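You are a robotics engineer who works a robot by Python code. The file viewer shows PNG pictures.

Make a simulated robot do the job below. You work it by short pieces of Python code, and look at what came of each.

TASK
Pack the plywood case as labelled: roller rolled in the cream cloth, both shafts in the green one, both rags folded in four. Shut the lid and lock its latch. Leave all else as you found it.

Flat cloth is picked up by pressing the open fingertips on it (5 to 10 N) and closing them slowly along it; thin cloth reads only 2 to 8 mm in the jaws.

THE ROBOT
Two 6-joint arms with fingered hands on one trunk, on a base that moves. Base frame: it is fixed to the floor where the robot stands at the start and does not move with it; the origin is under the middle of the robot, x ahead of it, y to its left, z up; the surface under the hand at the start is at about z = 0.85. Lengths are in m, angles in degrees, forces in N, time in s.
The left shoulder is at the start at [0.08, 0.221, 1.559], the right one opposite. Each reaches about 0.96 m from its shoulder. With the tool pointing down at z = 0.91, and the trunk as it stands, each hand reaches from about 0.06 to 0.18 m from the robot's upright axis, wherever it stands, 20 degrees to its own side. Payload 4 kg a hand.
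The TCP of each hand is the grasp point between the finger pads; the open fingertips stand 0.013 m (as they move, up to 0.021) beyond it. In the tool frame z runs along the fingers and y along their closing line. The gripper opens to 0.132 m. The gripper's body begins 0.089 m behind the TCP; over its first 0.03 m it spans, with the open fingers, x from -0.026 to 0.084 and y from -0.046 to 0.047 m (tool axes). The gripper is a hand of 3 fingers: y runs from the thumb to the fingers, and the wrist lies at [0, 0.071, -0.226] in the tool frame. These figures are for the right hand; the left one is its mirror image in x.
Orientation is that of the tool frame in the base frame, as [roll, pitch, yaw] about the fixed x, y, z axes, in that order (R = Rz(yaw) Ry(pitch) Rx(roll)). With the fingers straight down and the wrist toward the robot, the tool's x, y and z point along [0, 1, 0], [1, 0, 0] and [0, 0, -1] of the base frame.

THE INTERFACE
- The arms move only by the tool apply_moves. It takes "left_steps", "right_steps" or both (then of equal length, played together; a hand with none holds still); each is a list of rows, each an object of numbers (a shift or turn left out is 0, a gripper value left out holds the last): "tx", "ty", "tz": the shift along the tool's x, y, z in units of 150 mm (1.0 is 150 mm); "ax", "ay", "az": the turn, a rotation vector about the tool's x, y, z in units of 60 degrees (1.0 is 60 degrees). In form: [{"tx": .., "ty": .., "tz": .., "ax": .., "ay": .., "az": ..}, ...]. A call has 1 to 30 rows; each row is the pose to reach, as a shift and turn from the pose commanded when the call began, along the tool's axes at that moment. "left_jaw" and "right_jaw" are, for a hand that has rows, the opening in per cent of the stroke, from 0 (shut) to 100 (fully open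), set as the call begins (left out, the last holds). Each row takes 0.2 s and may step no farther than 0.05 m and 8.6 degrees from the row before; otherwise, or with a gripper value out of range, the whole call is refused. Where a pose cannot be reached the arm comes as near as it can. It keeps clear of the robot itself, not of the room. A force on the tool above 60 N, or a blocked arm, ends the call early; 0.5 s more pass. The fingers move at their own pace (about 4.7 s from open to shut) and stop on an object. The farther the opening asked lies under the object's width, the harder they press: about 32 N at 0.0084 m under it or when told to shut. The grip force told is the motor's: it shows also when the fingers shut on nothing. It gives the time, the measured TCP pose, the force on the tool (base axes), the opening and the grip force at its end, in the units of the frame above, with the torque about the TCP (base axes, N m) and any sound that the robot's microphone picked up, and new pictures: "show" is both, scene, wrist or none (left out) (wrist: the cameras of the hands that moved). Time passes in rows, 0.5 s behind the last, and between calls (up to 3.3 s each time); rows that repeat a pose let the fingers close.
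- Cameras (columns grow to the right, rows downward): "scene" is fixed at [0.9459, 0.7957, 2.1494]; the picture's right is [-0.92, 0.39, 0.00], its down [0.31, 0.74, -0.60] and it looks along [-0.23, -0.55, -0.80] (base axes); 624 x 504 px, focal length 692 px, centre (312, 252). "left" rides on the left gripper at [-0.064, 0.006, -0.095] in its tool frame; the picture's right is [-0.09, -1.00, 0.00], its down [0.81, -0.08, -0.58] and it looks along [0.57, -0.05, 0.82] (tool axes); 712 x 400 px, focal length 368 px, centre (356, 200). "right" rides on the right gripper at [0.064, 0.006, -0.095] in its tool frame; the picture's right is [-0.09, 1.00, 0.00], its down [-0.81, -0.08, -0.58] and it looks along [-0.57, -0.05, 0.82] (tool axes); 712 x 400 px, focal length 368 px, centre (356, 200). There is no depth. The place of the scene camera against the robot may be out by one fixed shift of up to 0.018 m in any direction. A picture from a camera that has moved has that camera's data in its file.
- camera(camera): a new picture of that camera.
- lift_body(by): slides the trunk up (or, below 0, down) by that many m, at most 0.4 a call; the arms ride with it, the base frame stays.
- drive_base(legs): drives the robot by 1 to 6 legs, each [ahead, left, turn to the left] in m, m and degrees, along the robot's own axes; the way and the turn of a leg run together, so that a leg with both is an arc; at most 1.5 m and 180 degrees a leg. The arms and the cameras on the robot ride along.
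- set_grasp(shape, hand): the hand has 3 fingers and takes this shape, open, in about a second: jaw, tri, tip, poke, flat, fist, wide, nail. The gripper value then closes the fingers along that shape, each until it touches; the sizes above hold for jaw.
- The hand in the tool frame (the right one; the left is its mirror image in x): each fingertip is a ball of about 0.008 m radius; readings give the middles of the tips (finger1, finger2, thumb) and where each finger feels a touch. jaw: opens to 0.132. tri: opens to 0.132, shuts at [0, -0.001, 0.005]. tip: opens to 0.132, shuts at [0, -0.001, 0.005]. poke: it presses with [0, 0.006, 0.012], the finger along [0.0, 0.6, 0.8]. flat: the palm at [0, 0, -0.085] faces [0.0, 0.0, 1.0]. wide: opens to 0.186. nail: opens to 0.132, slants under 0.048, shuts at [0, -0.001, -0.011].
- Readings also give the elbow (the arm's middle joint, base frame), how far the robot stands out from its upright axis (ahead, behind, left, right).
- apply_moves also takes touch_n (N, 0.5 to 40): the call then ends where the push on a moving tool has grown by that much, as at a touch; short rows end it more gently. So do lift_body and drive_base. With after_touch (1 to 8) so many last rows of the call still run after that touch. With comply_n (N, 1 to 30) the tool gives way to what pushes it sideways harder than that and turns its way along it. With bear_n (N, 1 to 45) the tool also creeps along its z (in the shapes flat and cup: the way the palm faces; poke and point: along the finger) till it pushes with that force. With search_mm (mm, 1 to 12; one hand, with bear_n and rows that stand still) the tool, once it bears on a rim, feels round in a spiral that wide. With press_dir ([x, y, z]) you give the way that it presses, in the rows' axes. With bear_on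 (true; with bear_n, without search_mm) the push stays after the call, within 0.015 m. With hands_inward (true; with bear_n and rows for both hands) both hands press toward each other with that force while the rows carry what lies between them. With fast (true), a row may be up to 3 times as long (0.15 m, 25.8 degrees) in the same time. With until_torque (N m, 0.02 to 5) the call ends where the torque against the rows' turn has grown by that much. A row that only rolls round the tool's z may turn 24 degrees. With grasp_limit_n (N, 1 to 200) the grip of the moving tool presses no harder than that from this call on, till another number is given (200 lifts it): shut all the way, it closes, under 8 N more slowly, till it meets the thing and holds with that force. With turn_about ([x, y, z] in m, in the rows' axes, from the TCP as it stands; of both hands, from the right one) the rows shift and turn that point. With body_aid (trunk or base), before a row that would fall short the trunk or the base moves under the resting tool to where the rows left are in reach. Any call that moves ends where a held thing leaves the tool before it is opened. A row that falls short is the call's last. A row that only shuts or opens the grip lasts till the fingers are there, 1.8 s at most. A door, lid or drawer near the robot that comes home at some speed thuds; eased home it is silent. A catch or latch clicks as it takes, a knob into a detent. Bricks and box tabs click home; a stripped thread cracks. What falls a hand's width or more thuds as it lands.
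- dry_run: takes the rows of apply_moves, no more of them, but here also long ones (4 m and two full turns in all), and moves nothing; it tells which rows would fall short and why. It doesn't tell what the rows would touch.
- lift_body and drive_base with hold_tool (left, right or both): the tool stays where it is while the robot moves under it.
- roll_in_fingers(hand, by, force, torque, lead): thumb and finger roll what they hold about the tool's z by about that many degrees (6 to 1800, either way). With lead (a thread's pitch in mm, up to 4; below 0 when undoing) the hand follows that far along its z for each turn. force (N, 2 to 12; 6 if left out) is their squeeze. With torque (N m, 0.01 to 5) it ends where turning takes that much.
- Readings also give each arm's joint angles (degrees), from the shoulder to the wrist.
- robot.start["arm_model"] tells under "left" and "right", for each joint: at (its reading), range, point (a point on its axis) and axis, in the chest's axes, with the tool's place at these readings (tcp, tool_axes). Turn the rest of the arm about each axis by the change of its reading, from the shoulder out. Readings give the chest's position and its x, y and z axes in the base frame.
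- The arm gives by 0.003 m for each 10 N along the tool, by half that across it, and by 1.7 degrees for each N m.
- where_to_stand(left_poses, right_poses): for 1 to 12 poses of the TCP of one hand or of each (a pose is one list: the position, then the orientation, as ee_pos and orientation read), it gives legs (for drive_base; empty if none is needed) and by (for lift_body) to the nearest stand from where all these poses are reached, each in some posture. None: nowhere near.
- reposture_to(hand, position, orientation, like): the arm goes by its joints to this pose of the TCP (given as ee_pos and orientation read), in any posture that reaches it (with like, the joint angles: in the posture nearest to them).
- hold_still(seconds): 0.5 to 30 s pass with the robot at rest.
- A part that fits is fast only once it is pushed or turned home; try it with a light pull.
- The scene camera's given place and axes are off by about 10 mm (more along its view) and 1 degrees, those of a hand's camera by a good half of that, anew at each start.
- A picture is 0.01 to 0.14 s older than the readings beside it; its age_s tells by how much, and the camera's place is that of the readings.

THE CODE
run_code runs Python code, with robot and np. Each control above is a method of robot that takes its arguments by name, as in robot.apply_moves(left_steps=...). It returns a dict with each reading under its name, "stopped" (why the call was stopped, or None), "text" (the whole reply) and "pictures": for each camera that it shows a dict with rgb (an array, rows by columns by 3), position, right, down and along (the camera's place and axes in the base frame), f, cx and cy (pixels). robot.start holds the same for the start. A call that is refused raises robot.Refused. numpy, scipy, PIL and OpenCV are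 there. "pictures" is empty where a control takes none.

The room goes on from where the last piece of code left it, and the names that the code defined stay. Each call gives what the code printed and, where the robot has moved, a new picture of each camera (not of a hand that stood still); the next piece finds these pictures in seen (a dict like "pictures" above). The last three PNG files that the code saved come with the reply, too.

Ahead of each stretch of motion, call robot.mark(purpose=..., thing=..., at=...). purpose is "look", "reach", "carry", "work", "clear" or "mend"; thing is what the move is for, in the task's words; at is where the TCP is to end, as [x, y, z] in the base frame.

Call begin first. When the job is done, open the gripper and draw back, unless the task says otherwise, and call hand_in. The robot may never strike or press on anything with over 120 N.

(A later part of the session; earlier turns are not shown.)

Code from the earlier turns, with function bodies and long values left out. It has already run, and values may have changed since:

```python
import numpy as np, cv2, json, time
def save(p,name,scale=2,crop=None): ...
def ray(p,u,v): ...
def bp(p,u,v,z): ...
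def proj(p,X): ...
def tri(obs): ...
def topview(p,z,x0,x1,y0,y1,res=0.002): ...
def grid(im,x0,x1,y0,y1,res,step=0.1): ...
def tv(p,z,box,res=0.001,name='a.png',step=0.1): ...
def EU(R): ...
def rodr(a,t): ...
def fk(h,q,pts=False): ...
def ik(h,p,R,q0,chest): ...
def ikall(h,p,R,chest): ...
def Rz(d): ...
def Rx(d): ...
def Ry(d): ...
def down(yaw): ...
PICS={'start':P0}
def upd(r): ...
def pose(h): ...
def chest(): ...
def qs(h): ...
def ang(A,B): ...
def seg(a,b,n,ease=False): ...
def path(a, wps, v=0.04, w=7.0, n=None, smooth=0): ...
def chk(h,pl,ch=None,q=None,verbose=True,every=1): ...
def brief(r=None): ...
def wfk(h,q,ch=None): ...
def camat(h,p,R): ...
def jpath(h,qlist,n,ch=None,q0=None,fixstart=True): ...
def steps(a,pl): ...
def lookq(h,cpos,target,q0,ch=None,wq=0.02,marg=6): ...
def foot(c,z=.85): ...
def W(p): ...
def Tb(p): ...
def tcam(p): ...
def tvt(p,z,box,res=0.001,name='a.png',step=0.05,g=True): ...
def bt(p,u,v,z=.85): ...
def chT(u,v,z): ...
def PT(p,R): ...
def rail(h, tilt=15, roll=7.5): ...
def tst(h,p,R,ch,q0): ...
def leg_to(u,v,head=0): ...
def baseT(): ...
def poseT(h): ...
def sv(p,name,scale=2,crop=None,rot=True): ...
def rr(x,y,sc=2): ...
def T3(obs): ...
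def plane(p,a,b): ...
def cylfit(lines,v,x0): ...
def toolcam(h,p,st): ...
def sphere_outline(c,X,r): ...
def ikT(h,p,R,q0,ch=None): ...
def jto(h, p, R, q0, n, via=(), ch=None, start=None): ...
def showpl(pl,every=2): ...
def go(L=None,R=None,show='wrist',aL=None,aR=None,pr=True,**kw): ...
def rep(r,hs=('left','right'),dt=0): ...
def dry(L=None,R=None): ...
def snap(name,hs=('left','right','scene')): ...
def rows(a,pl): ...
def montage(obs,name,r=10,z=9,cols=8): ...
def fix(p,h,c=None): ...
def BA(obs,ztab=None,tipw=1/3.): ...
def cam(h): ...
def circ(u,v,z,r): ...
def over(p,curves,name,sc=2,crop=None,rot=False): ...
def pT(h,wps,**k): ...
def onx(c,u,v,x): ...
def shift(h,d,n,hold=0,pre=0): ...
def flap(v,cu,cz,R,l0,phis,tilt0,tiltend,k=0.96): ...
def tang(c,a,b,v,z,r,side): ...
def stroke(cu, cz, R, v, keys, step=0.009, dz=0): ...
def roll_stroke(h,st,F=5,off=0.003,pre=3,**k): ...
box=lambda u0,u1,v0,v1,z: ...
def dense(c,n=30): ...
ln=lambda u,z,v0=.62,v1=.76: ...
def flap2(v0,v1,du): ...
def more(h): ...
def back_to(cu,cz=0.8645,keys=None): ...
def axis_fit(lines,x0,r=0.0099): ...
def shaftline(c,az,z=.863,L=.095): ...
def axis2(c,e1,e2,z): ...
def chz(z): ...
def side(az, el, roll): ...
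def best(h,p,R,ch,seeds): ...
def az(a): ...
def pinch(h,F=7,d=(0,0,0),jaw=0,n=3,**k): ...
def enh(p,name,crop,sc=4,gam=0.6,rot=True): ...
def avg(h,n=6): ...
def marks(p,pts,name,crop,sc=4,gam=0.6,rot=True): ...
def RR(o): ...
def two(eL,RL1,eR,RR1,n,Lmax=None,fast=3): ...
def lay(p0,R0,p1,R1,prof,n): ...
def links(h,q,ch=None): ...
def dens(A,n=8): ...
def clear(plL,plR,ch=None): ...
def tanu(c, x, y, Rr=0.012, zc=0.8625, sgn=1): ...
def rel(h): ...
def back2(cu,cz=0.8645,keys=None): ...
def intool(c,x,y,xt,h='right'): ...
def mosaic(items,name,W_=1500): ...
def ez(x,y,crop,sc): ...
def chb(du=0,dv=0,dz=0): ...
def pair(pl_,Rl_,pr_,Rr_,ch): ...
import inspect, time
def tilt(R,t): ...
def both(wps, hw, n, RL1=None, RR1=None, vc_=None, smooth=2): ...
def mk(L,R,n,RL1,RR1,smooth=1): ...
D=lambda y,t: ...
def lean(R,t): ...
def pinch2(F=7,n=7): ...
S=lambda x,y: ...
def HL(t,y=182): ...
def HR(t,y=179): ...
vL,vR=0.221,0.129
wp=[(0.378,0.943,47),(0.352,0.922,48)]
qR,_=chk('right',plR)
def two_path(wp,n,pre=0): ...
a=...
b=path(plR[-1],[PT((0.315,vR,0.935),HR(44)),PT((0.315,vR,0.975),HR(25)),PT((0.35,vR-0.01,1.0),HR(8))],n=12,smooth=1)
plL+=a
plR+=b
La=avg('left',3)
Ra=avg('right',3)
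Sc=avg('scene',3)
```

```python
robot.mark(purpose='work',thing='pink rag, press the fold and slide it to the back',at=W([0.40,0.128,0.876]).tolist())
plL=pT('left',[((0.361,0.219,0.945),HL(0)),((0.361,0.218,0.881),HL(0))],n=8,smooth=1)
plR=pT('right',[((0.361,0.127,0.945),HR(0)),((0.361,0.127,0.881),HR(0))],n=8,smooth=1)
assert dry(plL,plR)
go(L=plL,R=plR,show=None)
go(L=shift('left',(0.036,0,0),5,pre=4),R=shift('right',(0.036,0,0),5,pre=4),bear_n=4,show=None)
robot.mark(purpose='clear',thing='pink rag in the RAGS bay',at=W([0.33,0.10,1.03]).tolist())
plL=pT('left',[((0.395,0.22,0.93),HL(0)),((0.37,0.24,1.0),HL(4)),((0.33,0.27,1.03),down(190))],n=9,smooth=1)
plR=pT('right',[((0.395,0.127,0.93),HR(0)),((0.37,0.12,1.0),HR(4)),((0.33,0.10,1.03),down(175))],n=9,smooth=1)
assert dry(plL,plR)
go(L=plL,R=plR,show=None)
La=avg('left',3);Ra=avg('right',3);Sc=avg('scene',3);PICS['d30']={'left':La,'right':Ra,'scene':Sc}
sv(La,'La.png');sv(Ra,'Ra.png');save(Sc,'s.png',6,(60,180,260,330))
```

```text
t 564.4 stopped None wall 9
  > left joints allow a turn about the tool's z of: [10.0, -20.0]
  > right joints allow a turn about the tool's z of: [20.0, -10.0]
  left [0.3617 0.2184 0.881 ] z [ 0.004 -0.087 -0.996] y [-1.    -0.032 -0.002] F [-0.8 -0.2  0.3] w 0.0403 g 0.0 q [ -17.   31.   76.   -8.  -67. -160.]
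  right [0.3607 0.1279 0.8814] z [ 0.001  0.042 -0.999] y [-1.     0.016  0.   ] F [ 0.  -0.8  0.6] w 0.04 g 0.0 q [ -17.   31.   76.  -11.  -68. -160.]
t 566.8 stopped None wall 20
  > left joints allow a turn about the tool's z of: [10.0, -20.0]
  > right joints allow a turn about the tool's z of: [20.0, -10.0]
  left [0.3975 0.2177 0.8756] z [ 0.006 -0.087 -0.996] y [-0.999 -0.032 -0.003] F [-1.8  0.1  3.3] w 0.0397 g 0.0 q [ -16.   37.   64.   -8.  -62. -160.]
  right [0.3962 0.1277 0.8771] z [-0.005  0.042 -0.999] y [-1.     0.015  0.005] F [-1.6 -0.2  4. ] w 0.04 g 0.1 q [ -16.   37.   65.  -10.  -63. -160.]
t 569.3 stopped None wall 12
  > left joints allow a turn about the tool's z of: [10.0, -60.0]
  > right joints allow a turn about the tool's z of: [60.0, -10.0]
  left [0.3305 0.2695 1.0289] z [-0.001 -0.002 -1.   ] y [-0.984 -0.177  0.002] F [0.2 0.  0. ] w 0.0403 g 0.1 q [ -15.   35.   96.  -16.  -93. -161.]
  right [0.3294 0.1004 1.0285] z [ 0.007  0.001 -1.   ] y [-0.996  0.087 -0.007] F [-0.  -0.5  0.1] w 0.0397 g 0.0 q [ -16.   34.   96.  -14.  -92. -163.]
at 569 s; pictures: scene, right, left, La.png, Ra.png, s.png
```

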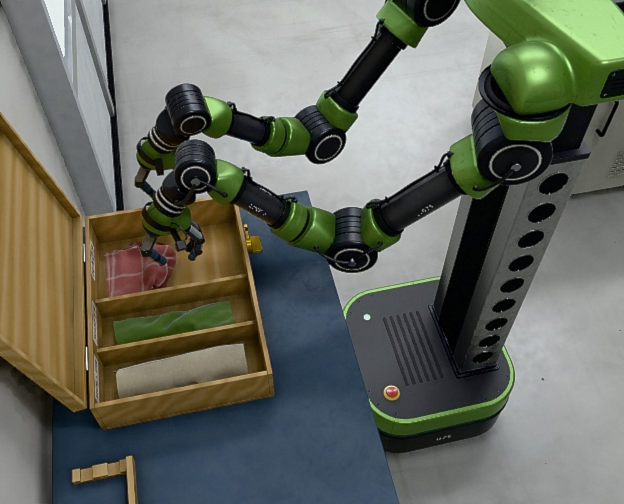

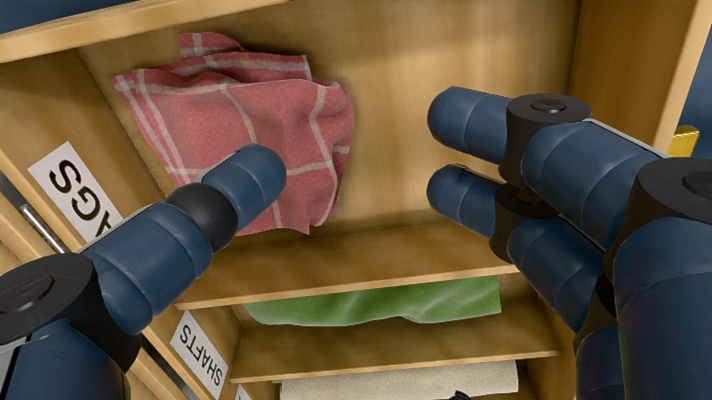

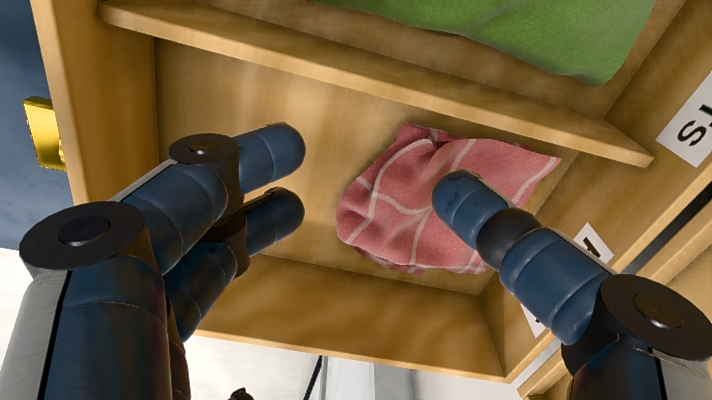

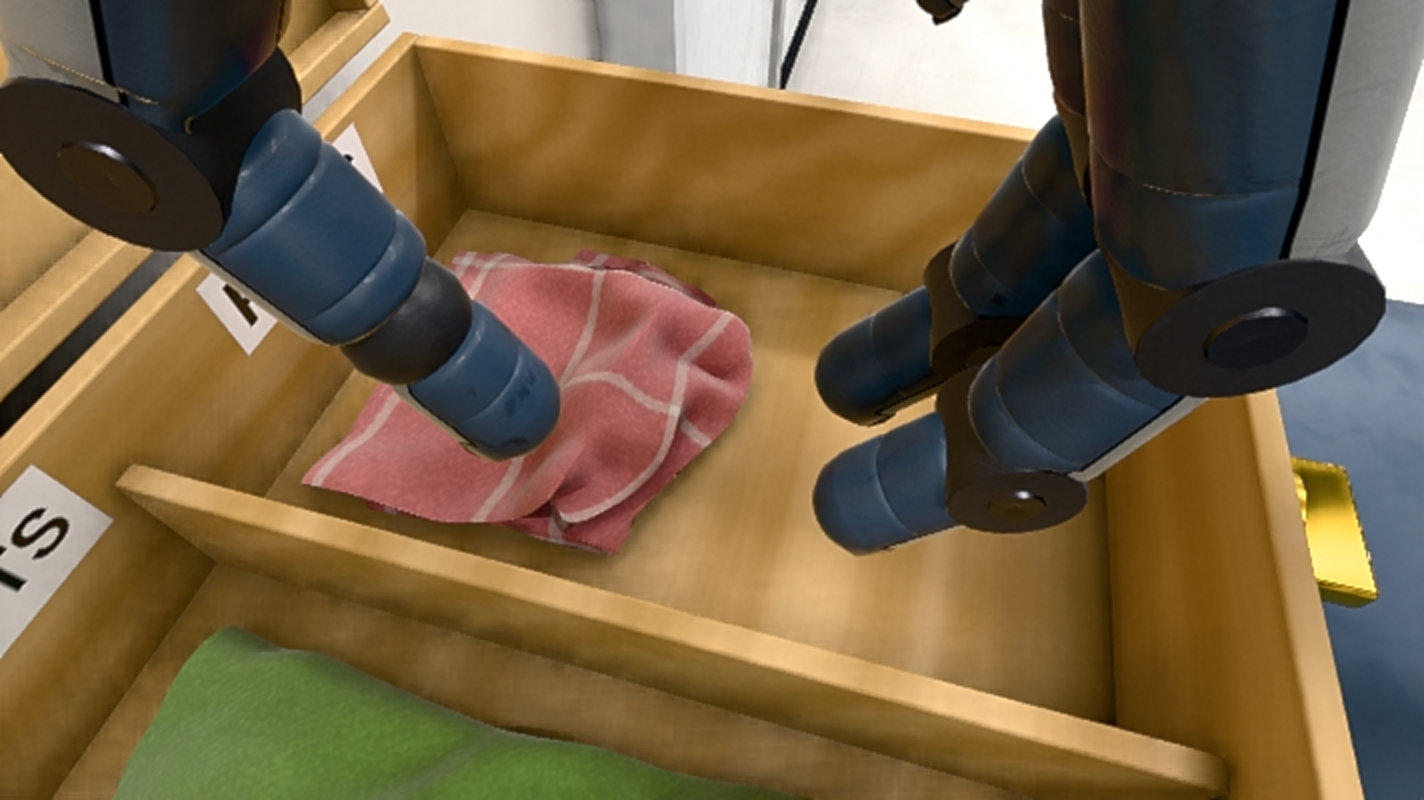

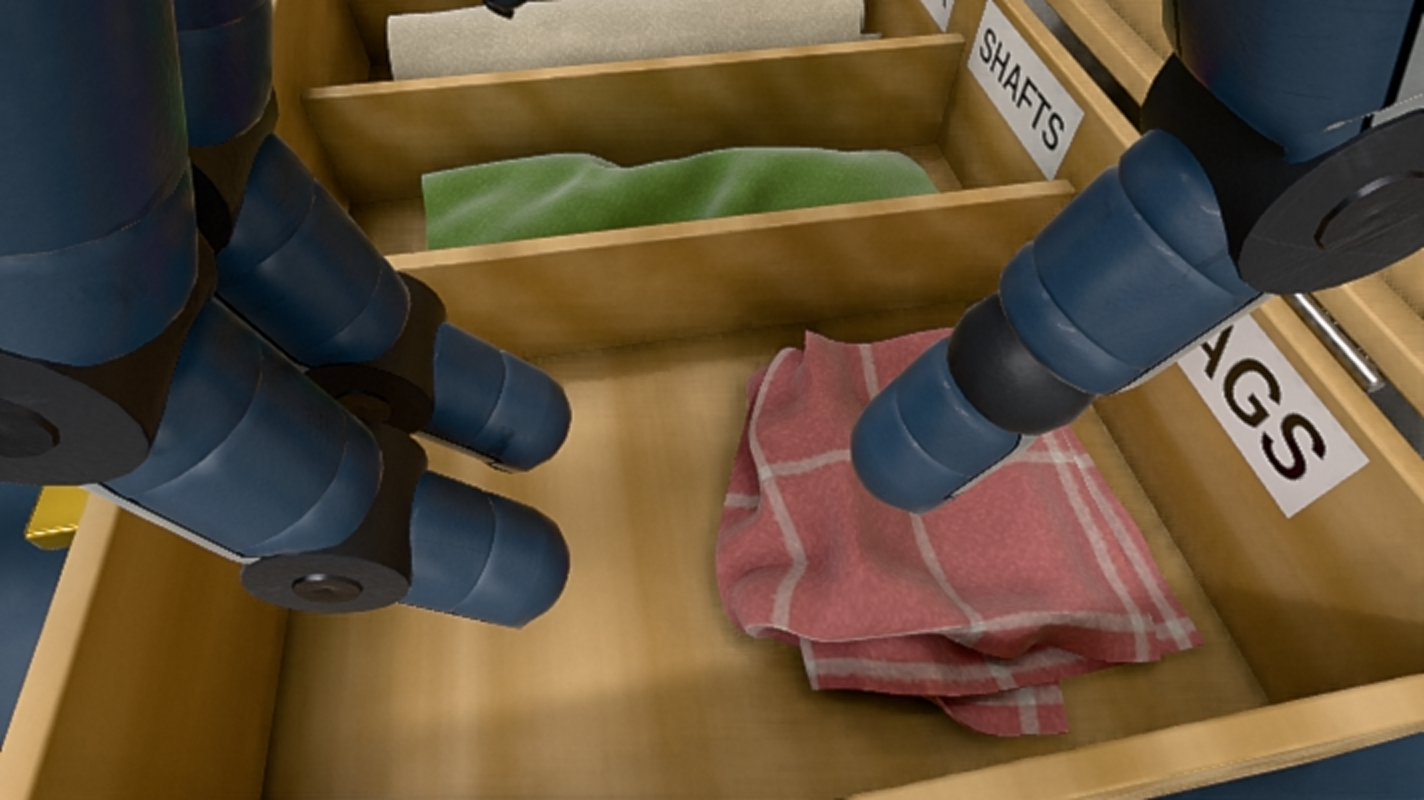

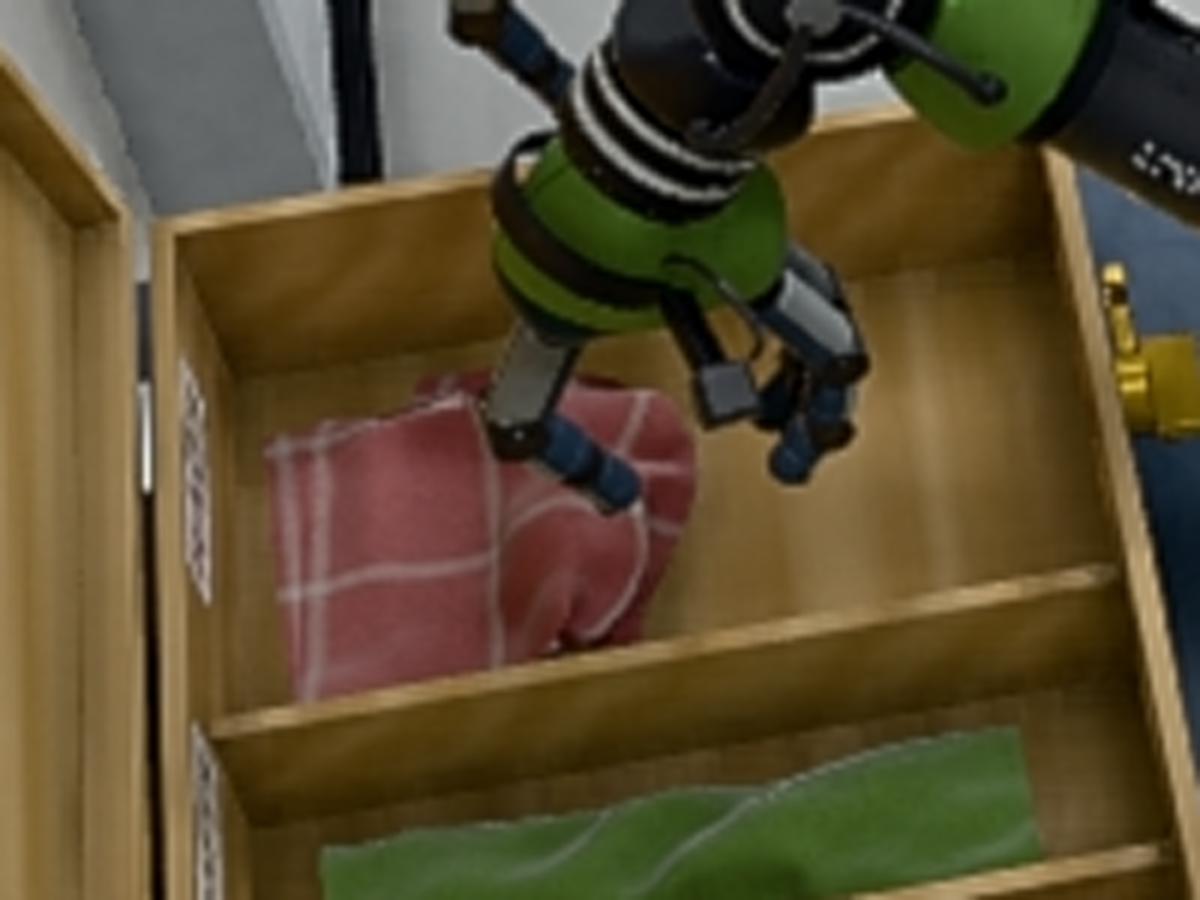

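```python
for nm,px,z in [('endL',(303,483),0.866),('lowEnd',(366,505),0.862),('ridgeL',(618,553),0.864),('ridge',(752,360),0.872),('lowcorner',(581,252),0.861)]: print('L',nm,bt(La,*rr(*px),z))
for nm,px,z in [('endR',(1203,643),0.862),('endR2',(1158,660),0.866),('low',(1067,733),0.861),('lowS',(1028,733),0.861),('in',(812,689),0.868),('ridgeR',(717,560),0.872)]: print('R',nm,bt(Ra,*rr(*px),z))
print('low',T3([(La,*rr(581,252)),(Ra,*rr(1067,733))]))
print('x2',T3([(La,*rr(674,412)),(Ra,*rr(765,470))]))
enh(Ra,'a.png',(340,240,620,385),sc=5,gam=0.7)
```

```text
L endL [0.5031 0.2378 0.866 ]
L lowEnd [0.4765 0.2385 0.862 ]
L ridgeL [0.3735 0.2323 0.864 ]
L ridge [0.3454 0.1358 0.872 ]
L lowcorner [0.4471 0.0818 0.861 ]
R endR [0.5028 0.0936 0.862 ]
R endR2 [0.4817 0.0906 0.866 ]
R low [0.4435 0.0757 0.861 ]
R lowS [0.4311 0.0781 0.861 ]
R in [0.3649 0.1025 0.868 ]
R ridgeR [0.3429 0.1498 0.872 ]
low (array([0.4484, 0.0765, 0.8548]), [array([-1.5, -0.8]), array([-2.5,  0.8])])
x2 (array([0.3668, 0.177 , 0.8816]), [array([-1.1, -0.4]), array([-1.2,  0.4])])
at 569 s; pictures: a.png
```

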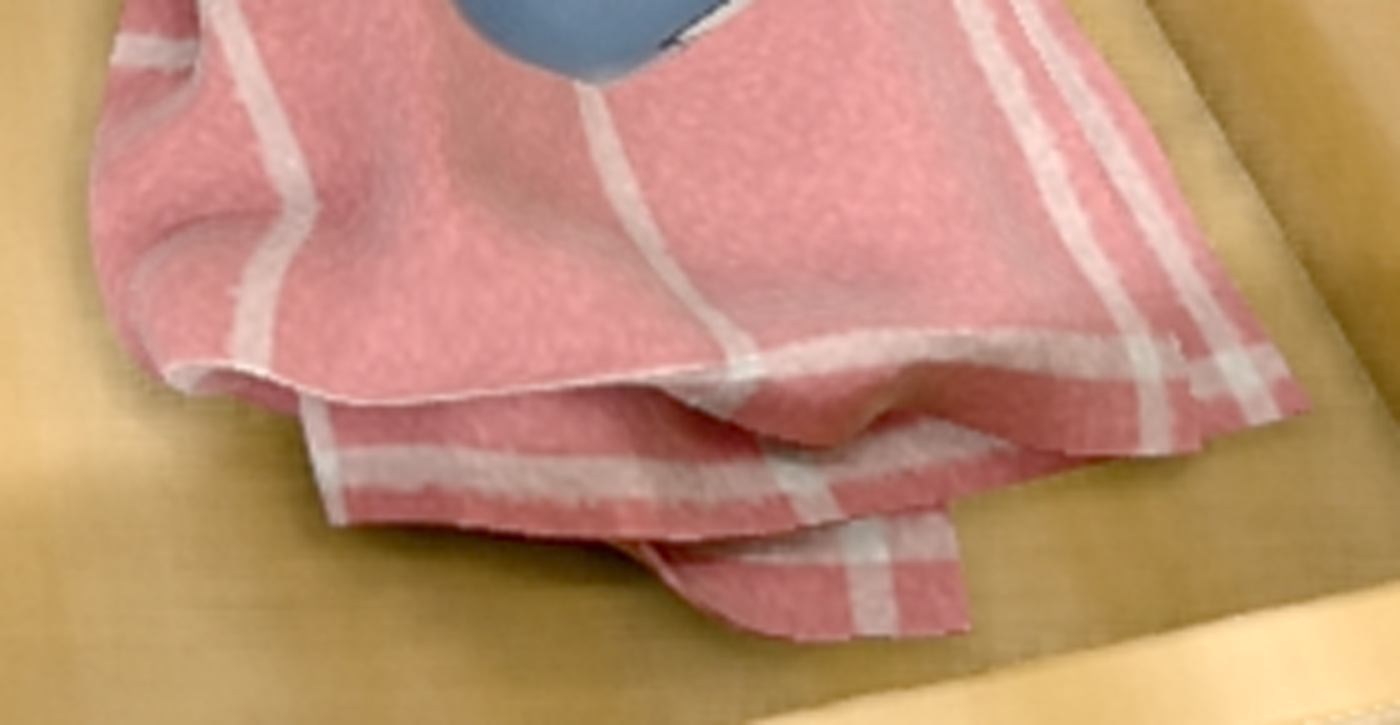

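```python
Pc=np.array([0.44,1.33,0.87])
items=[]
for k in PICS:
    for h in ('left','right'):
        p=PICS[k].get(h)
        if not p or 'rgb' not in p: continue
        im=p['rgb'].astype(int);m=(im[...,2]>im[...,1]*1.45)&(im[...,0]>im[...,1]*1.15)&(im[...,2]>70)&(im[...,2]>im[...,0]*1.1)
        if m.sum()>2500:
            ys,xs=np.where(m[::-1,::-1]);items.append((m.sum(),k,h,(np.percentile(xs,0.5),np.percentile(ys,0.5),np.percentile(xs,99.5),np.percentile(ys,99.5)),Tb(p['position'])))
items.sort(key=lambda x:-x[0])
for it in items[:22]: print(it[0],it[1],it[2],np.round(it[3]),it[4])
```

```text
29467 s2b left [  1. 156. 263. 396.] [0.334  1.2659 1.1519]
15122 c29 left [  1. 183. 179. 398.] [0.2341 1.2957 1.0805]
15025 c32 left [  1. 183. 181. 398.] [0.2347 1.2961 1.0801]
15009 c30 left [  1. 183. 181. 398.] [0.2342 1.2961 1.0804]
14992 c31 left [  1. 184. 181. 398.] [0.2343 1.296  1.0804]
12882 d18 left [  0. 165. 157. 395.] [0.2228 1.3291 1.0575]
12800 d19 left [  0. 167. 157. 395.] [0.2228 1.329  1.0575]
9824 s2 left [  0. 161. 173. 317.] [0.3339 1.2641 1.3623]
9759 d17 left [  0. 170. 114. 316.] [0.1969 1.2685 1.068 ]
9400 c11 left [  1. 270. 134. 399.] [0.2335 1.2246 1.133 ]
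8920 s34 left [  1. 277. 136. 399.] [0.2395 1.2387 1.0751]
8899 s31 left [  1. 277. 136. 399.] [0.2395 1.2389 1.0751]
8893 s32 left [  1. 277. 136. 399.] [0.2396 1.2392 1.075 ]
8884 s33 left [  1. 276. 136. 399.] [0.2397 1.2393 1.0749]
8866 c0 left [  1. 277. 136. 399.] [0.2396 1.2389 1.075 ]
8851 s30 left [  1. 278. 136. 399.] [0.2393 1.239  1.0754]
8832 c2 left [  1. 277. 136. 399.] [0.2397 1.2388 1.075 ]
8786 c1 left [  1. 278. 136. 399.] [0.2396 1.2388 1.0751]
6922 c16 left [ 78. 115. 279. 254.] [0.1542 1.4072 1.164 ]
6840 c15 left [ 78. 114. 280. 253.] [0.1545 1.4083 1.1636]
6824 c17 left [ 79. 114. 280. 253.] [0.1544 1.4084 1.1636]
5327 d0 left [132.  21. 286. 129.] [0.0794 1.44   1.1029]
at 569 s; pictures: none, as the robot has not moved
```

```python
enh(PICS['s2b']['left'],'a.png',(0,140,290,400),sc=4.5,gam=0.7)
mosaic([(PICS['c16']['left'],(65,100,295,265),3.2),(PICS['d0']['left'],(120,10,300,140),4),(PICS['d12']['right'],(290,25,420,145),5.5),(PICS['c30']['left'],(0,170,200,400),3.4)],'b.png')
```

```text
at 569 s; pictures: a.png, b.png
```

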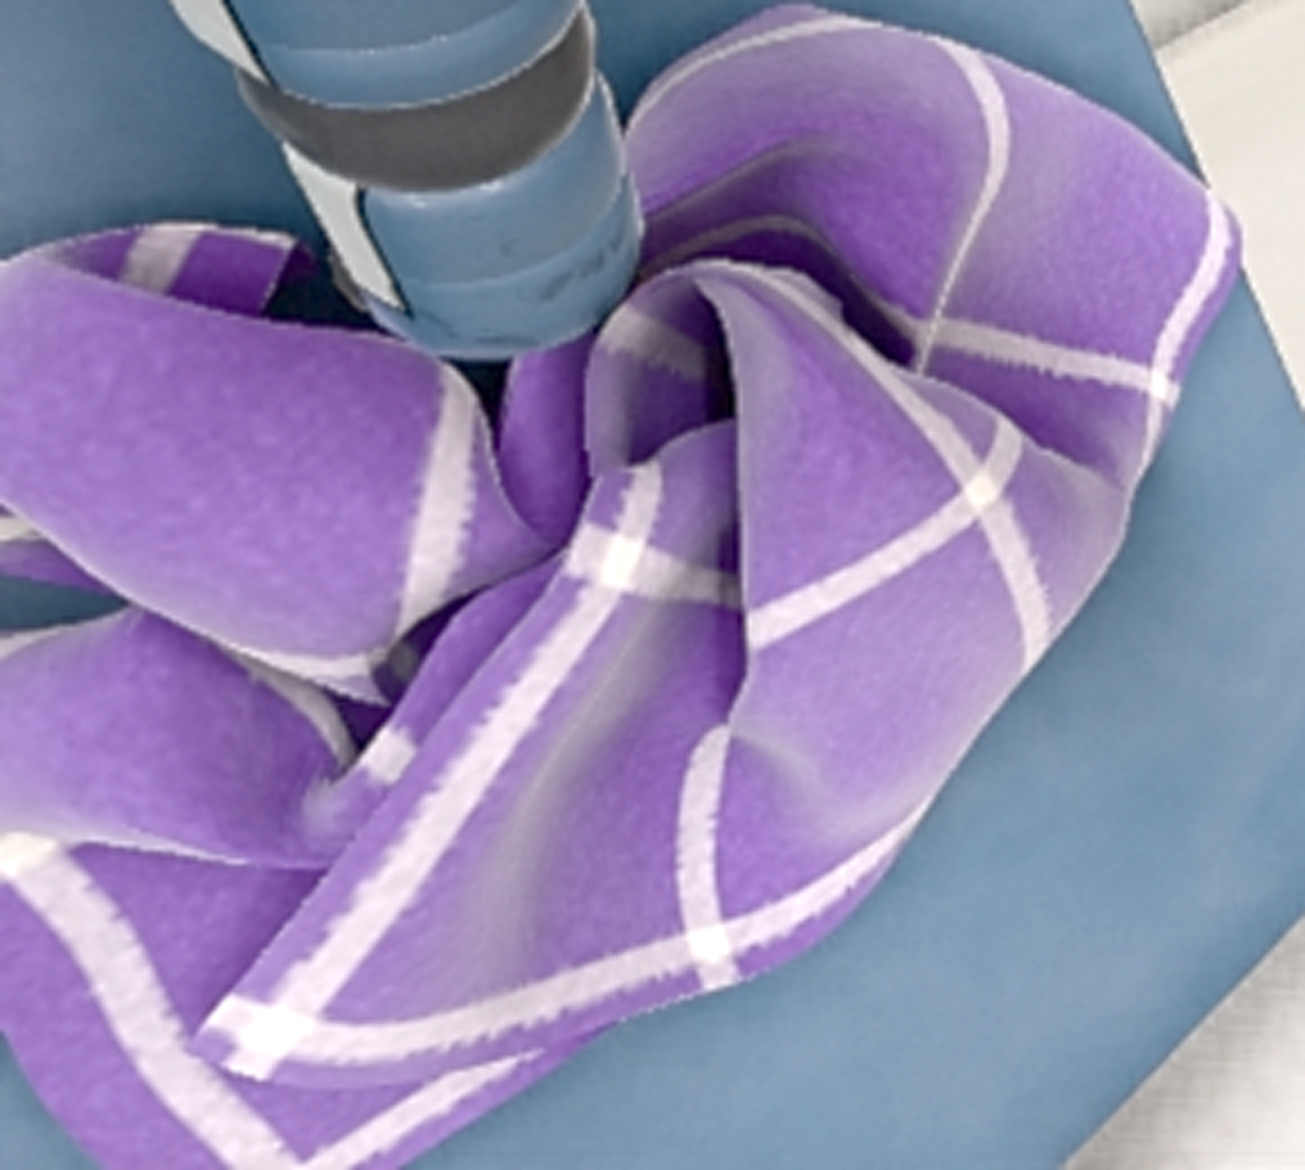

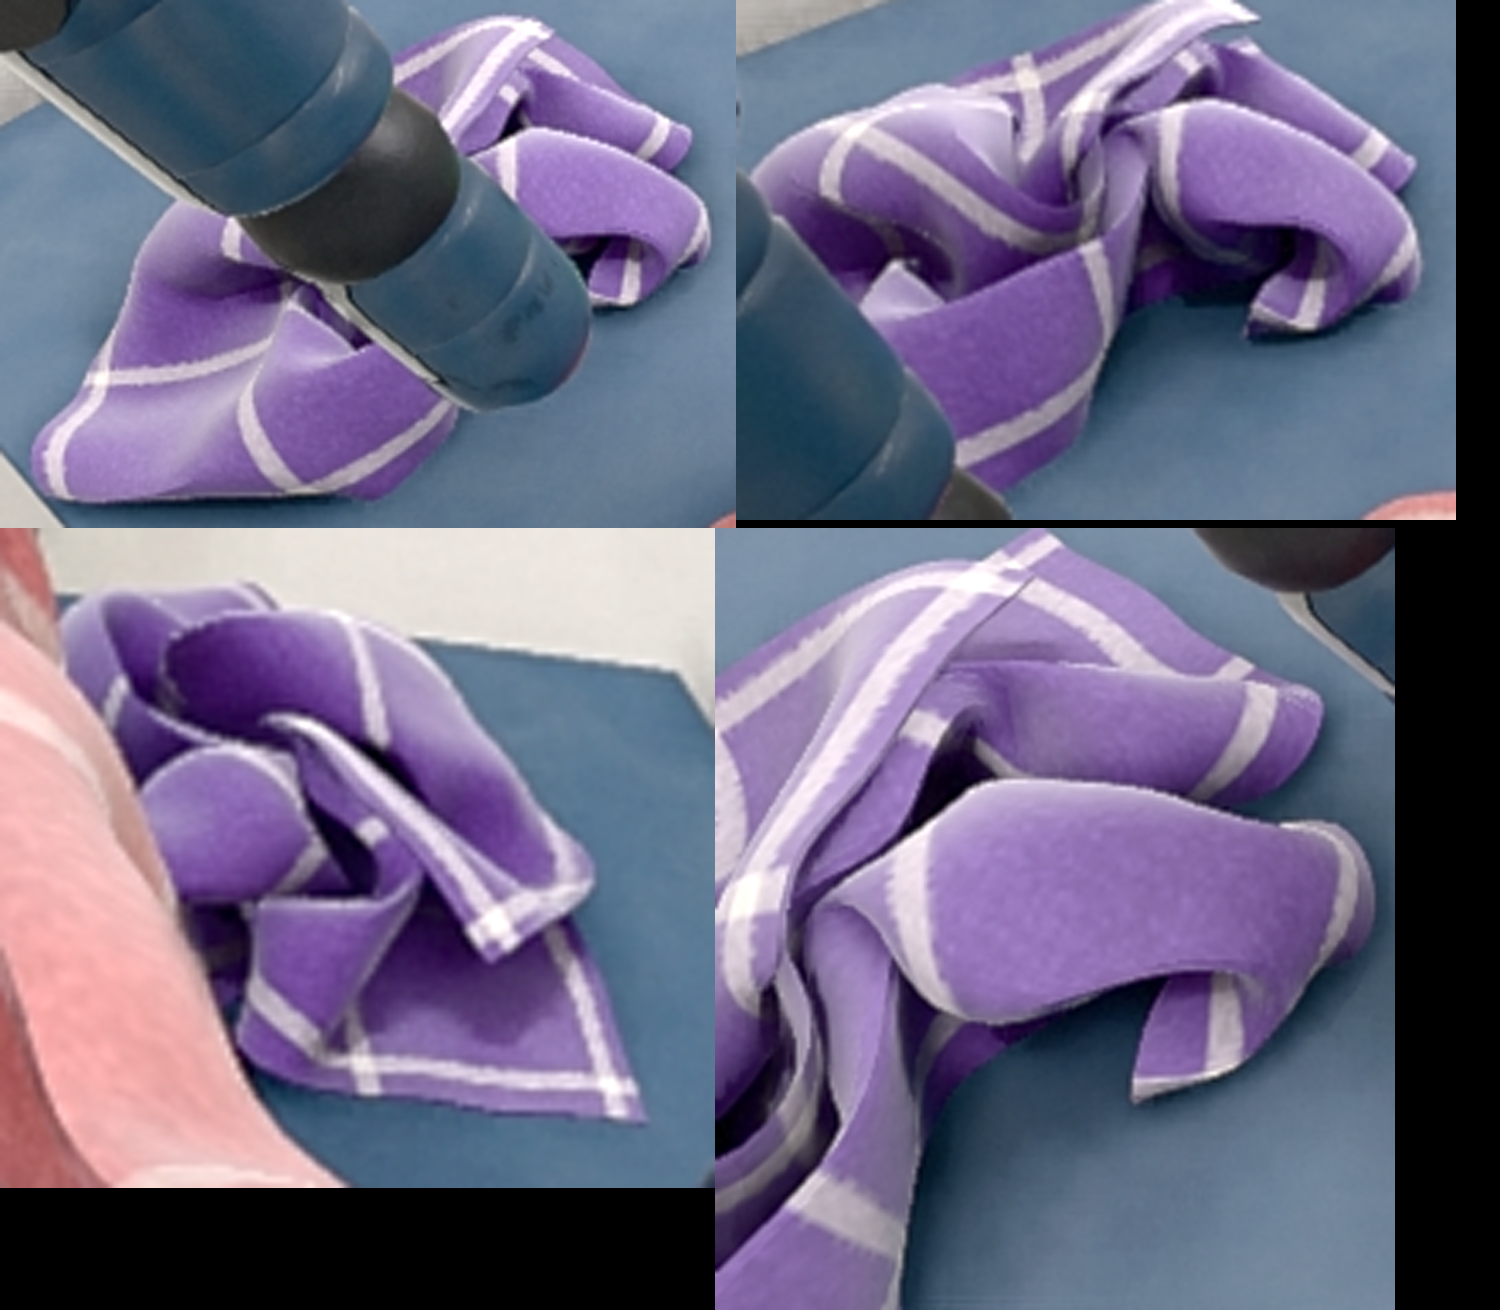

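```python
robot.mark(purpose='reach',thing='purple rag',at=W([0.365,1.31,0.87]).tolist())
t0=time.time();r=upd(robot.drive_base(legs=[leg_to(-0.325,1.245)]));rep(r,dt=time.time()-t0);print(baseT())
La=avg('left',4);Ra=avg('right',4);PICS['e0']={'left':La,'right':Ra}
sv(La,'La.png');sv(Ra,'Ra.png')
```

```text
t 574.6 stopped None wall 11
  left [0.3281 1.3217 1.0288] z [-0.003 -0.001 -1.   ] y [-0.984 -0.179  0.003] F [0.  0.5 0.1] w 0.0403 g 0.1 q [ -16.   35.   96.  -16.  -93. -161.]
  right [0.328  1.1529 1.0282] z [ 0.005 -0.002 -1.   ] y [-0.996  0.085 -0.005] F [-0.5 -0.4  0.2] w 0.0397 g 0.0 q [ -17.   34.   96.  -14.  -92. -163.]
[-0.3339  1.2199  0.9   ]
at 575 s; pictures: scene, right, left, La.png, Ra.png
```

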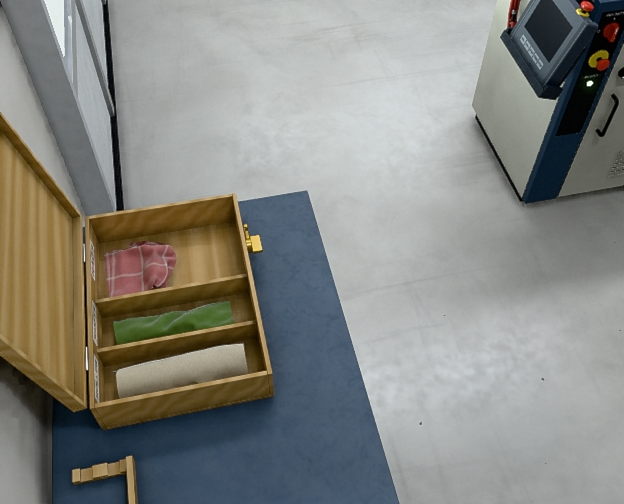

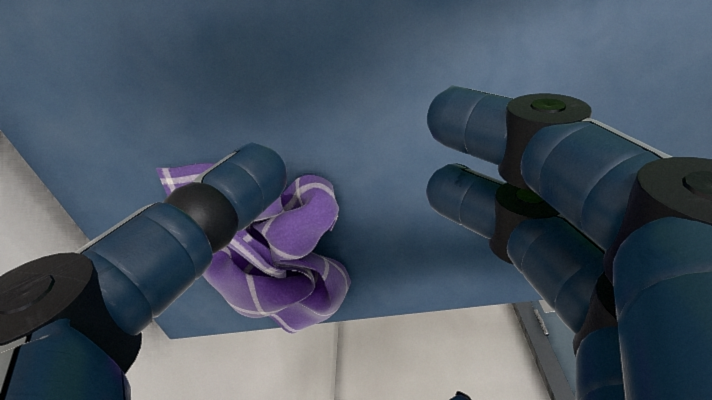

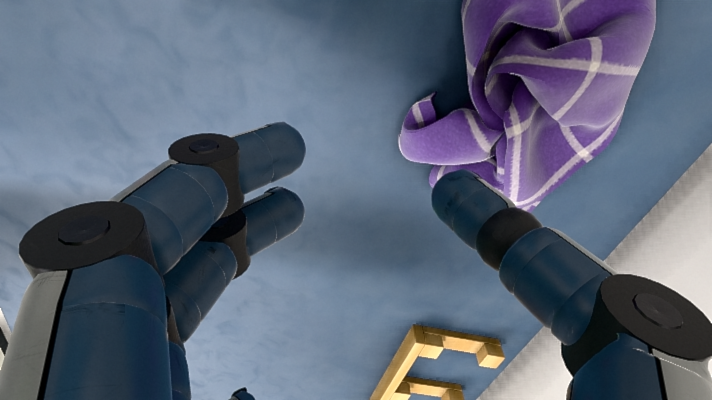

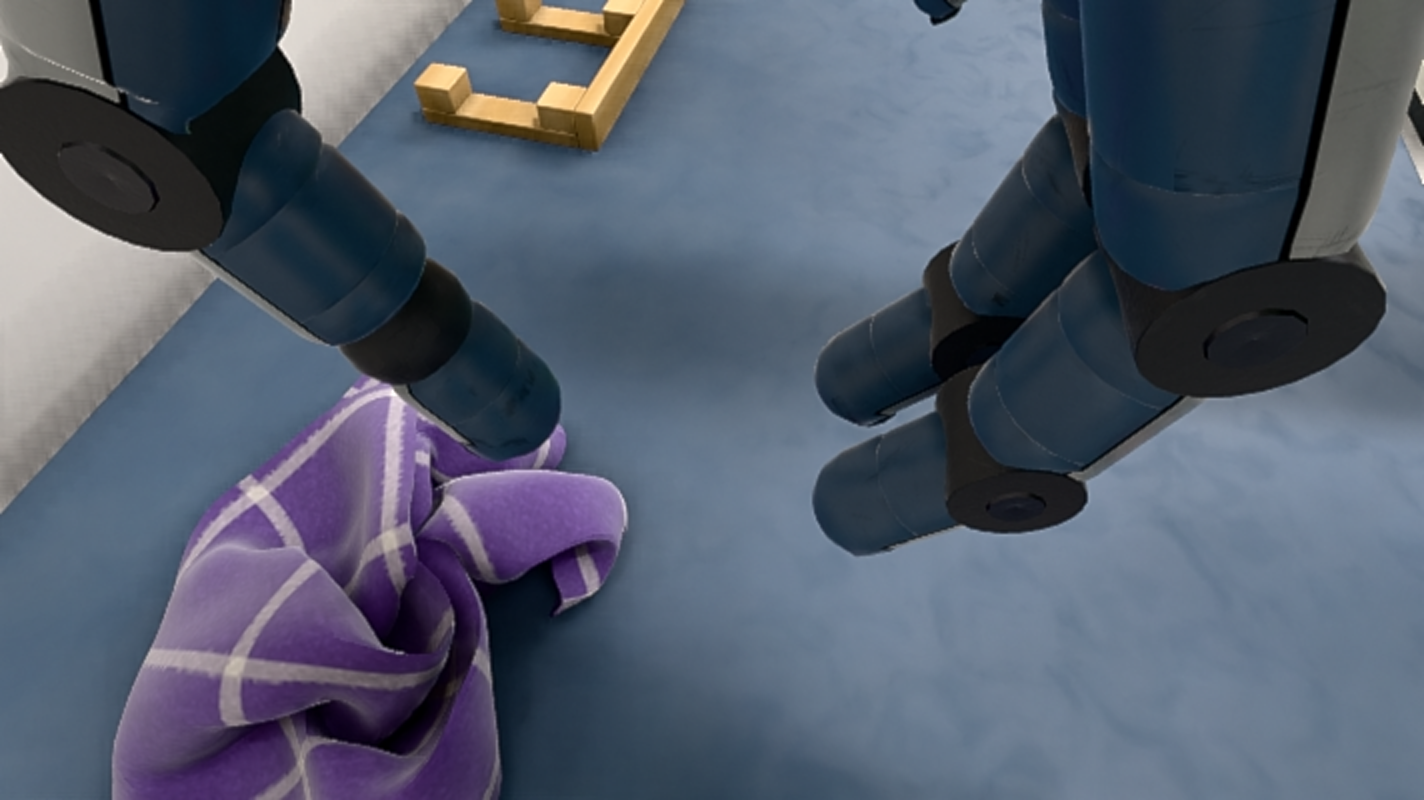

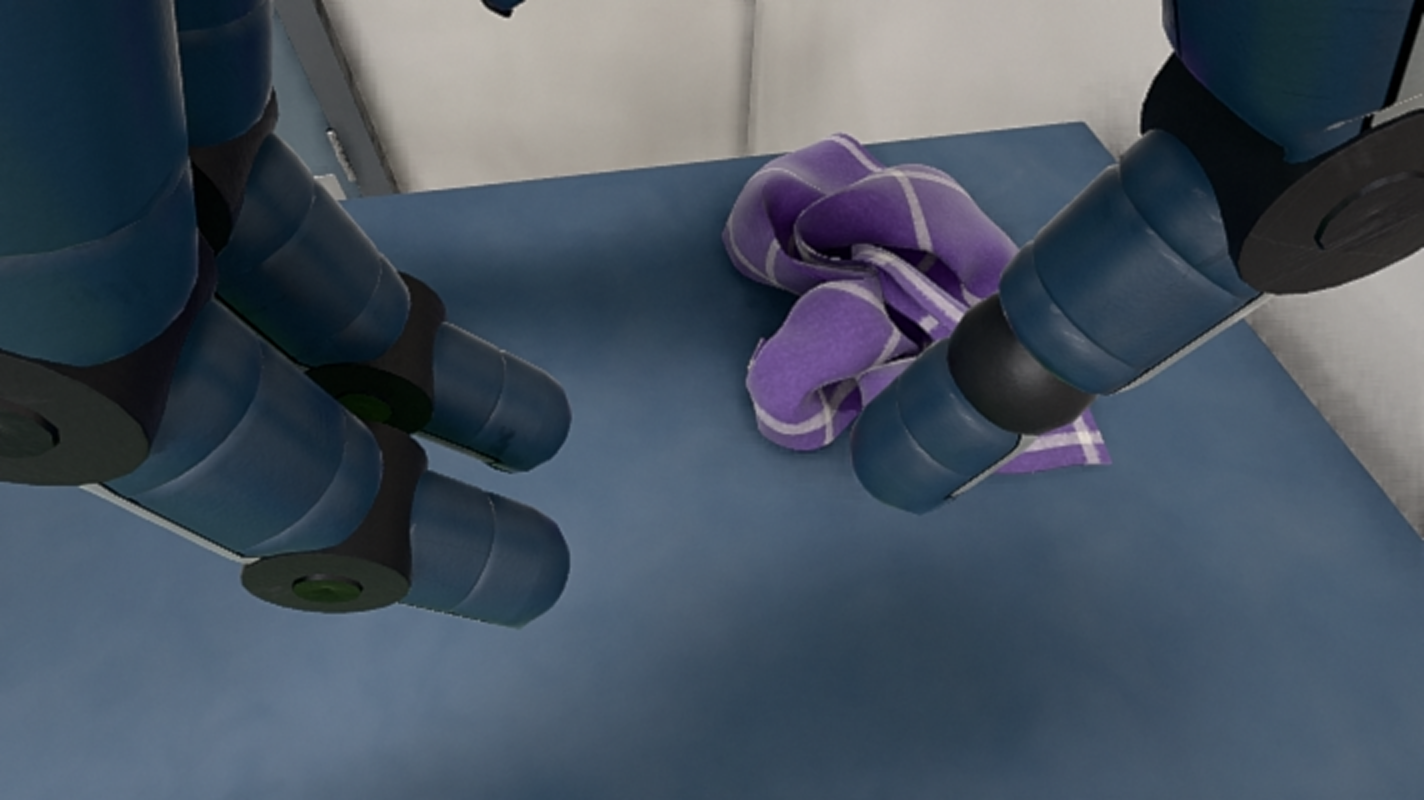

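```python
plL=pT('left',[((0.352,1.335,0.935),down(192))],n=5)
plR=pT('right',[((0.40,1.15,0.985),tilt(down(178),6))],n=5)
assert dry(plL,plR)
go(L=plL,R=plR,left_jaw=24,right_jaw=27,show=None)
La=avg('left',4);Ra=avg('right',4);PICS['e1']={'left':La,'right':Ra}
enh(La,'La.png',(200,130,450,400),sc=4.5,gam=0.7);enh(Ra,'Ra.png',(220,40,500,260),sc=4.5,gam=0.7)
enh(PICS['e0']['left'],'a.png',(180,190,340,350),sc=6,gam=0.7)
```

```text
t 576.2 stopped None wall 4
  > left joints allow a turn about the tool's z of: [10.0, -80.0]
  > right joints allow a turn about the tool's z of: [100.0, 0.0]
  left [0.3515 1.3333 0.9356] z [-0.004  0.001 -1.   ] y [-0.979 -0.203  0.003] F [-0.3 -0.1  0. ] w 0.0322 g 0.1 q [ -14.   31.   85.  -16.  -79. -158.]
  right [0.3997 1.1478 0.9852] z [ 0.105  0.005 -0.994] y [-0.994  0.037 -0.105] F [-1.  -0.3 -0.2] w 0.0347 g 0.0 q [ -14.   37.   82.  -12.  -74. -164.]
at 576 s; pictures: scene, right, left, La.png, Ra.png, a.png
```

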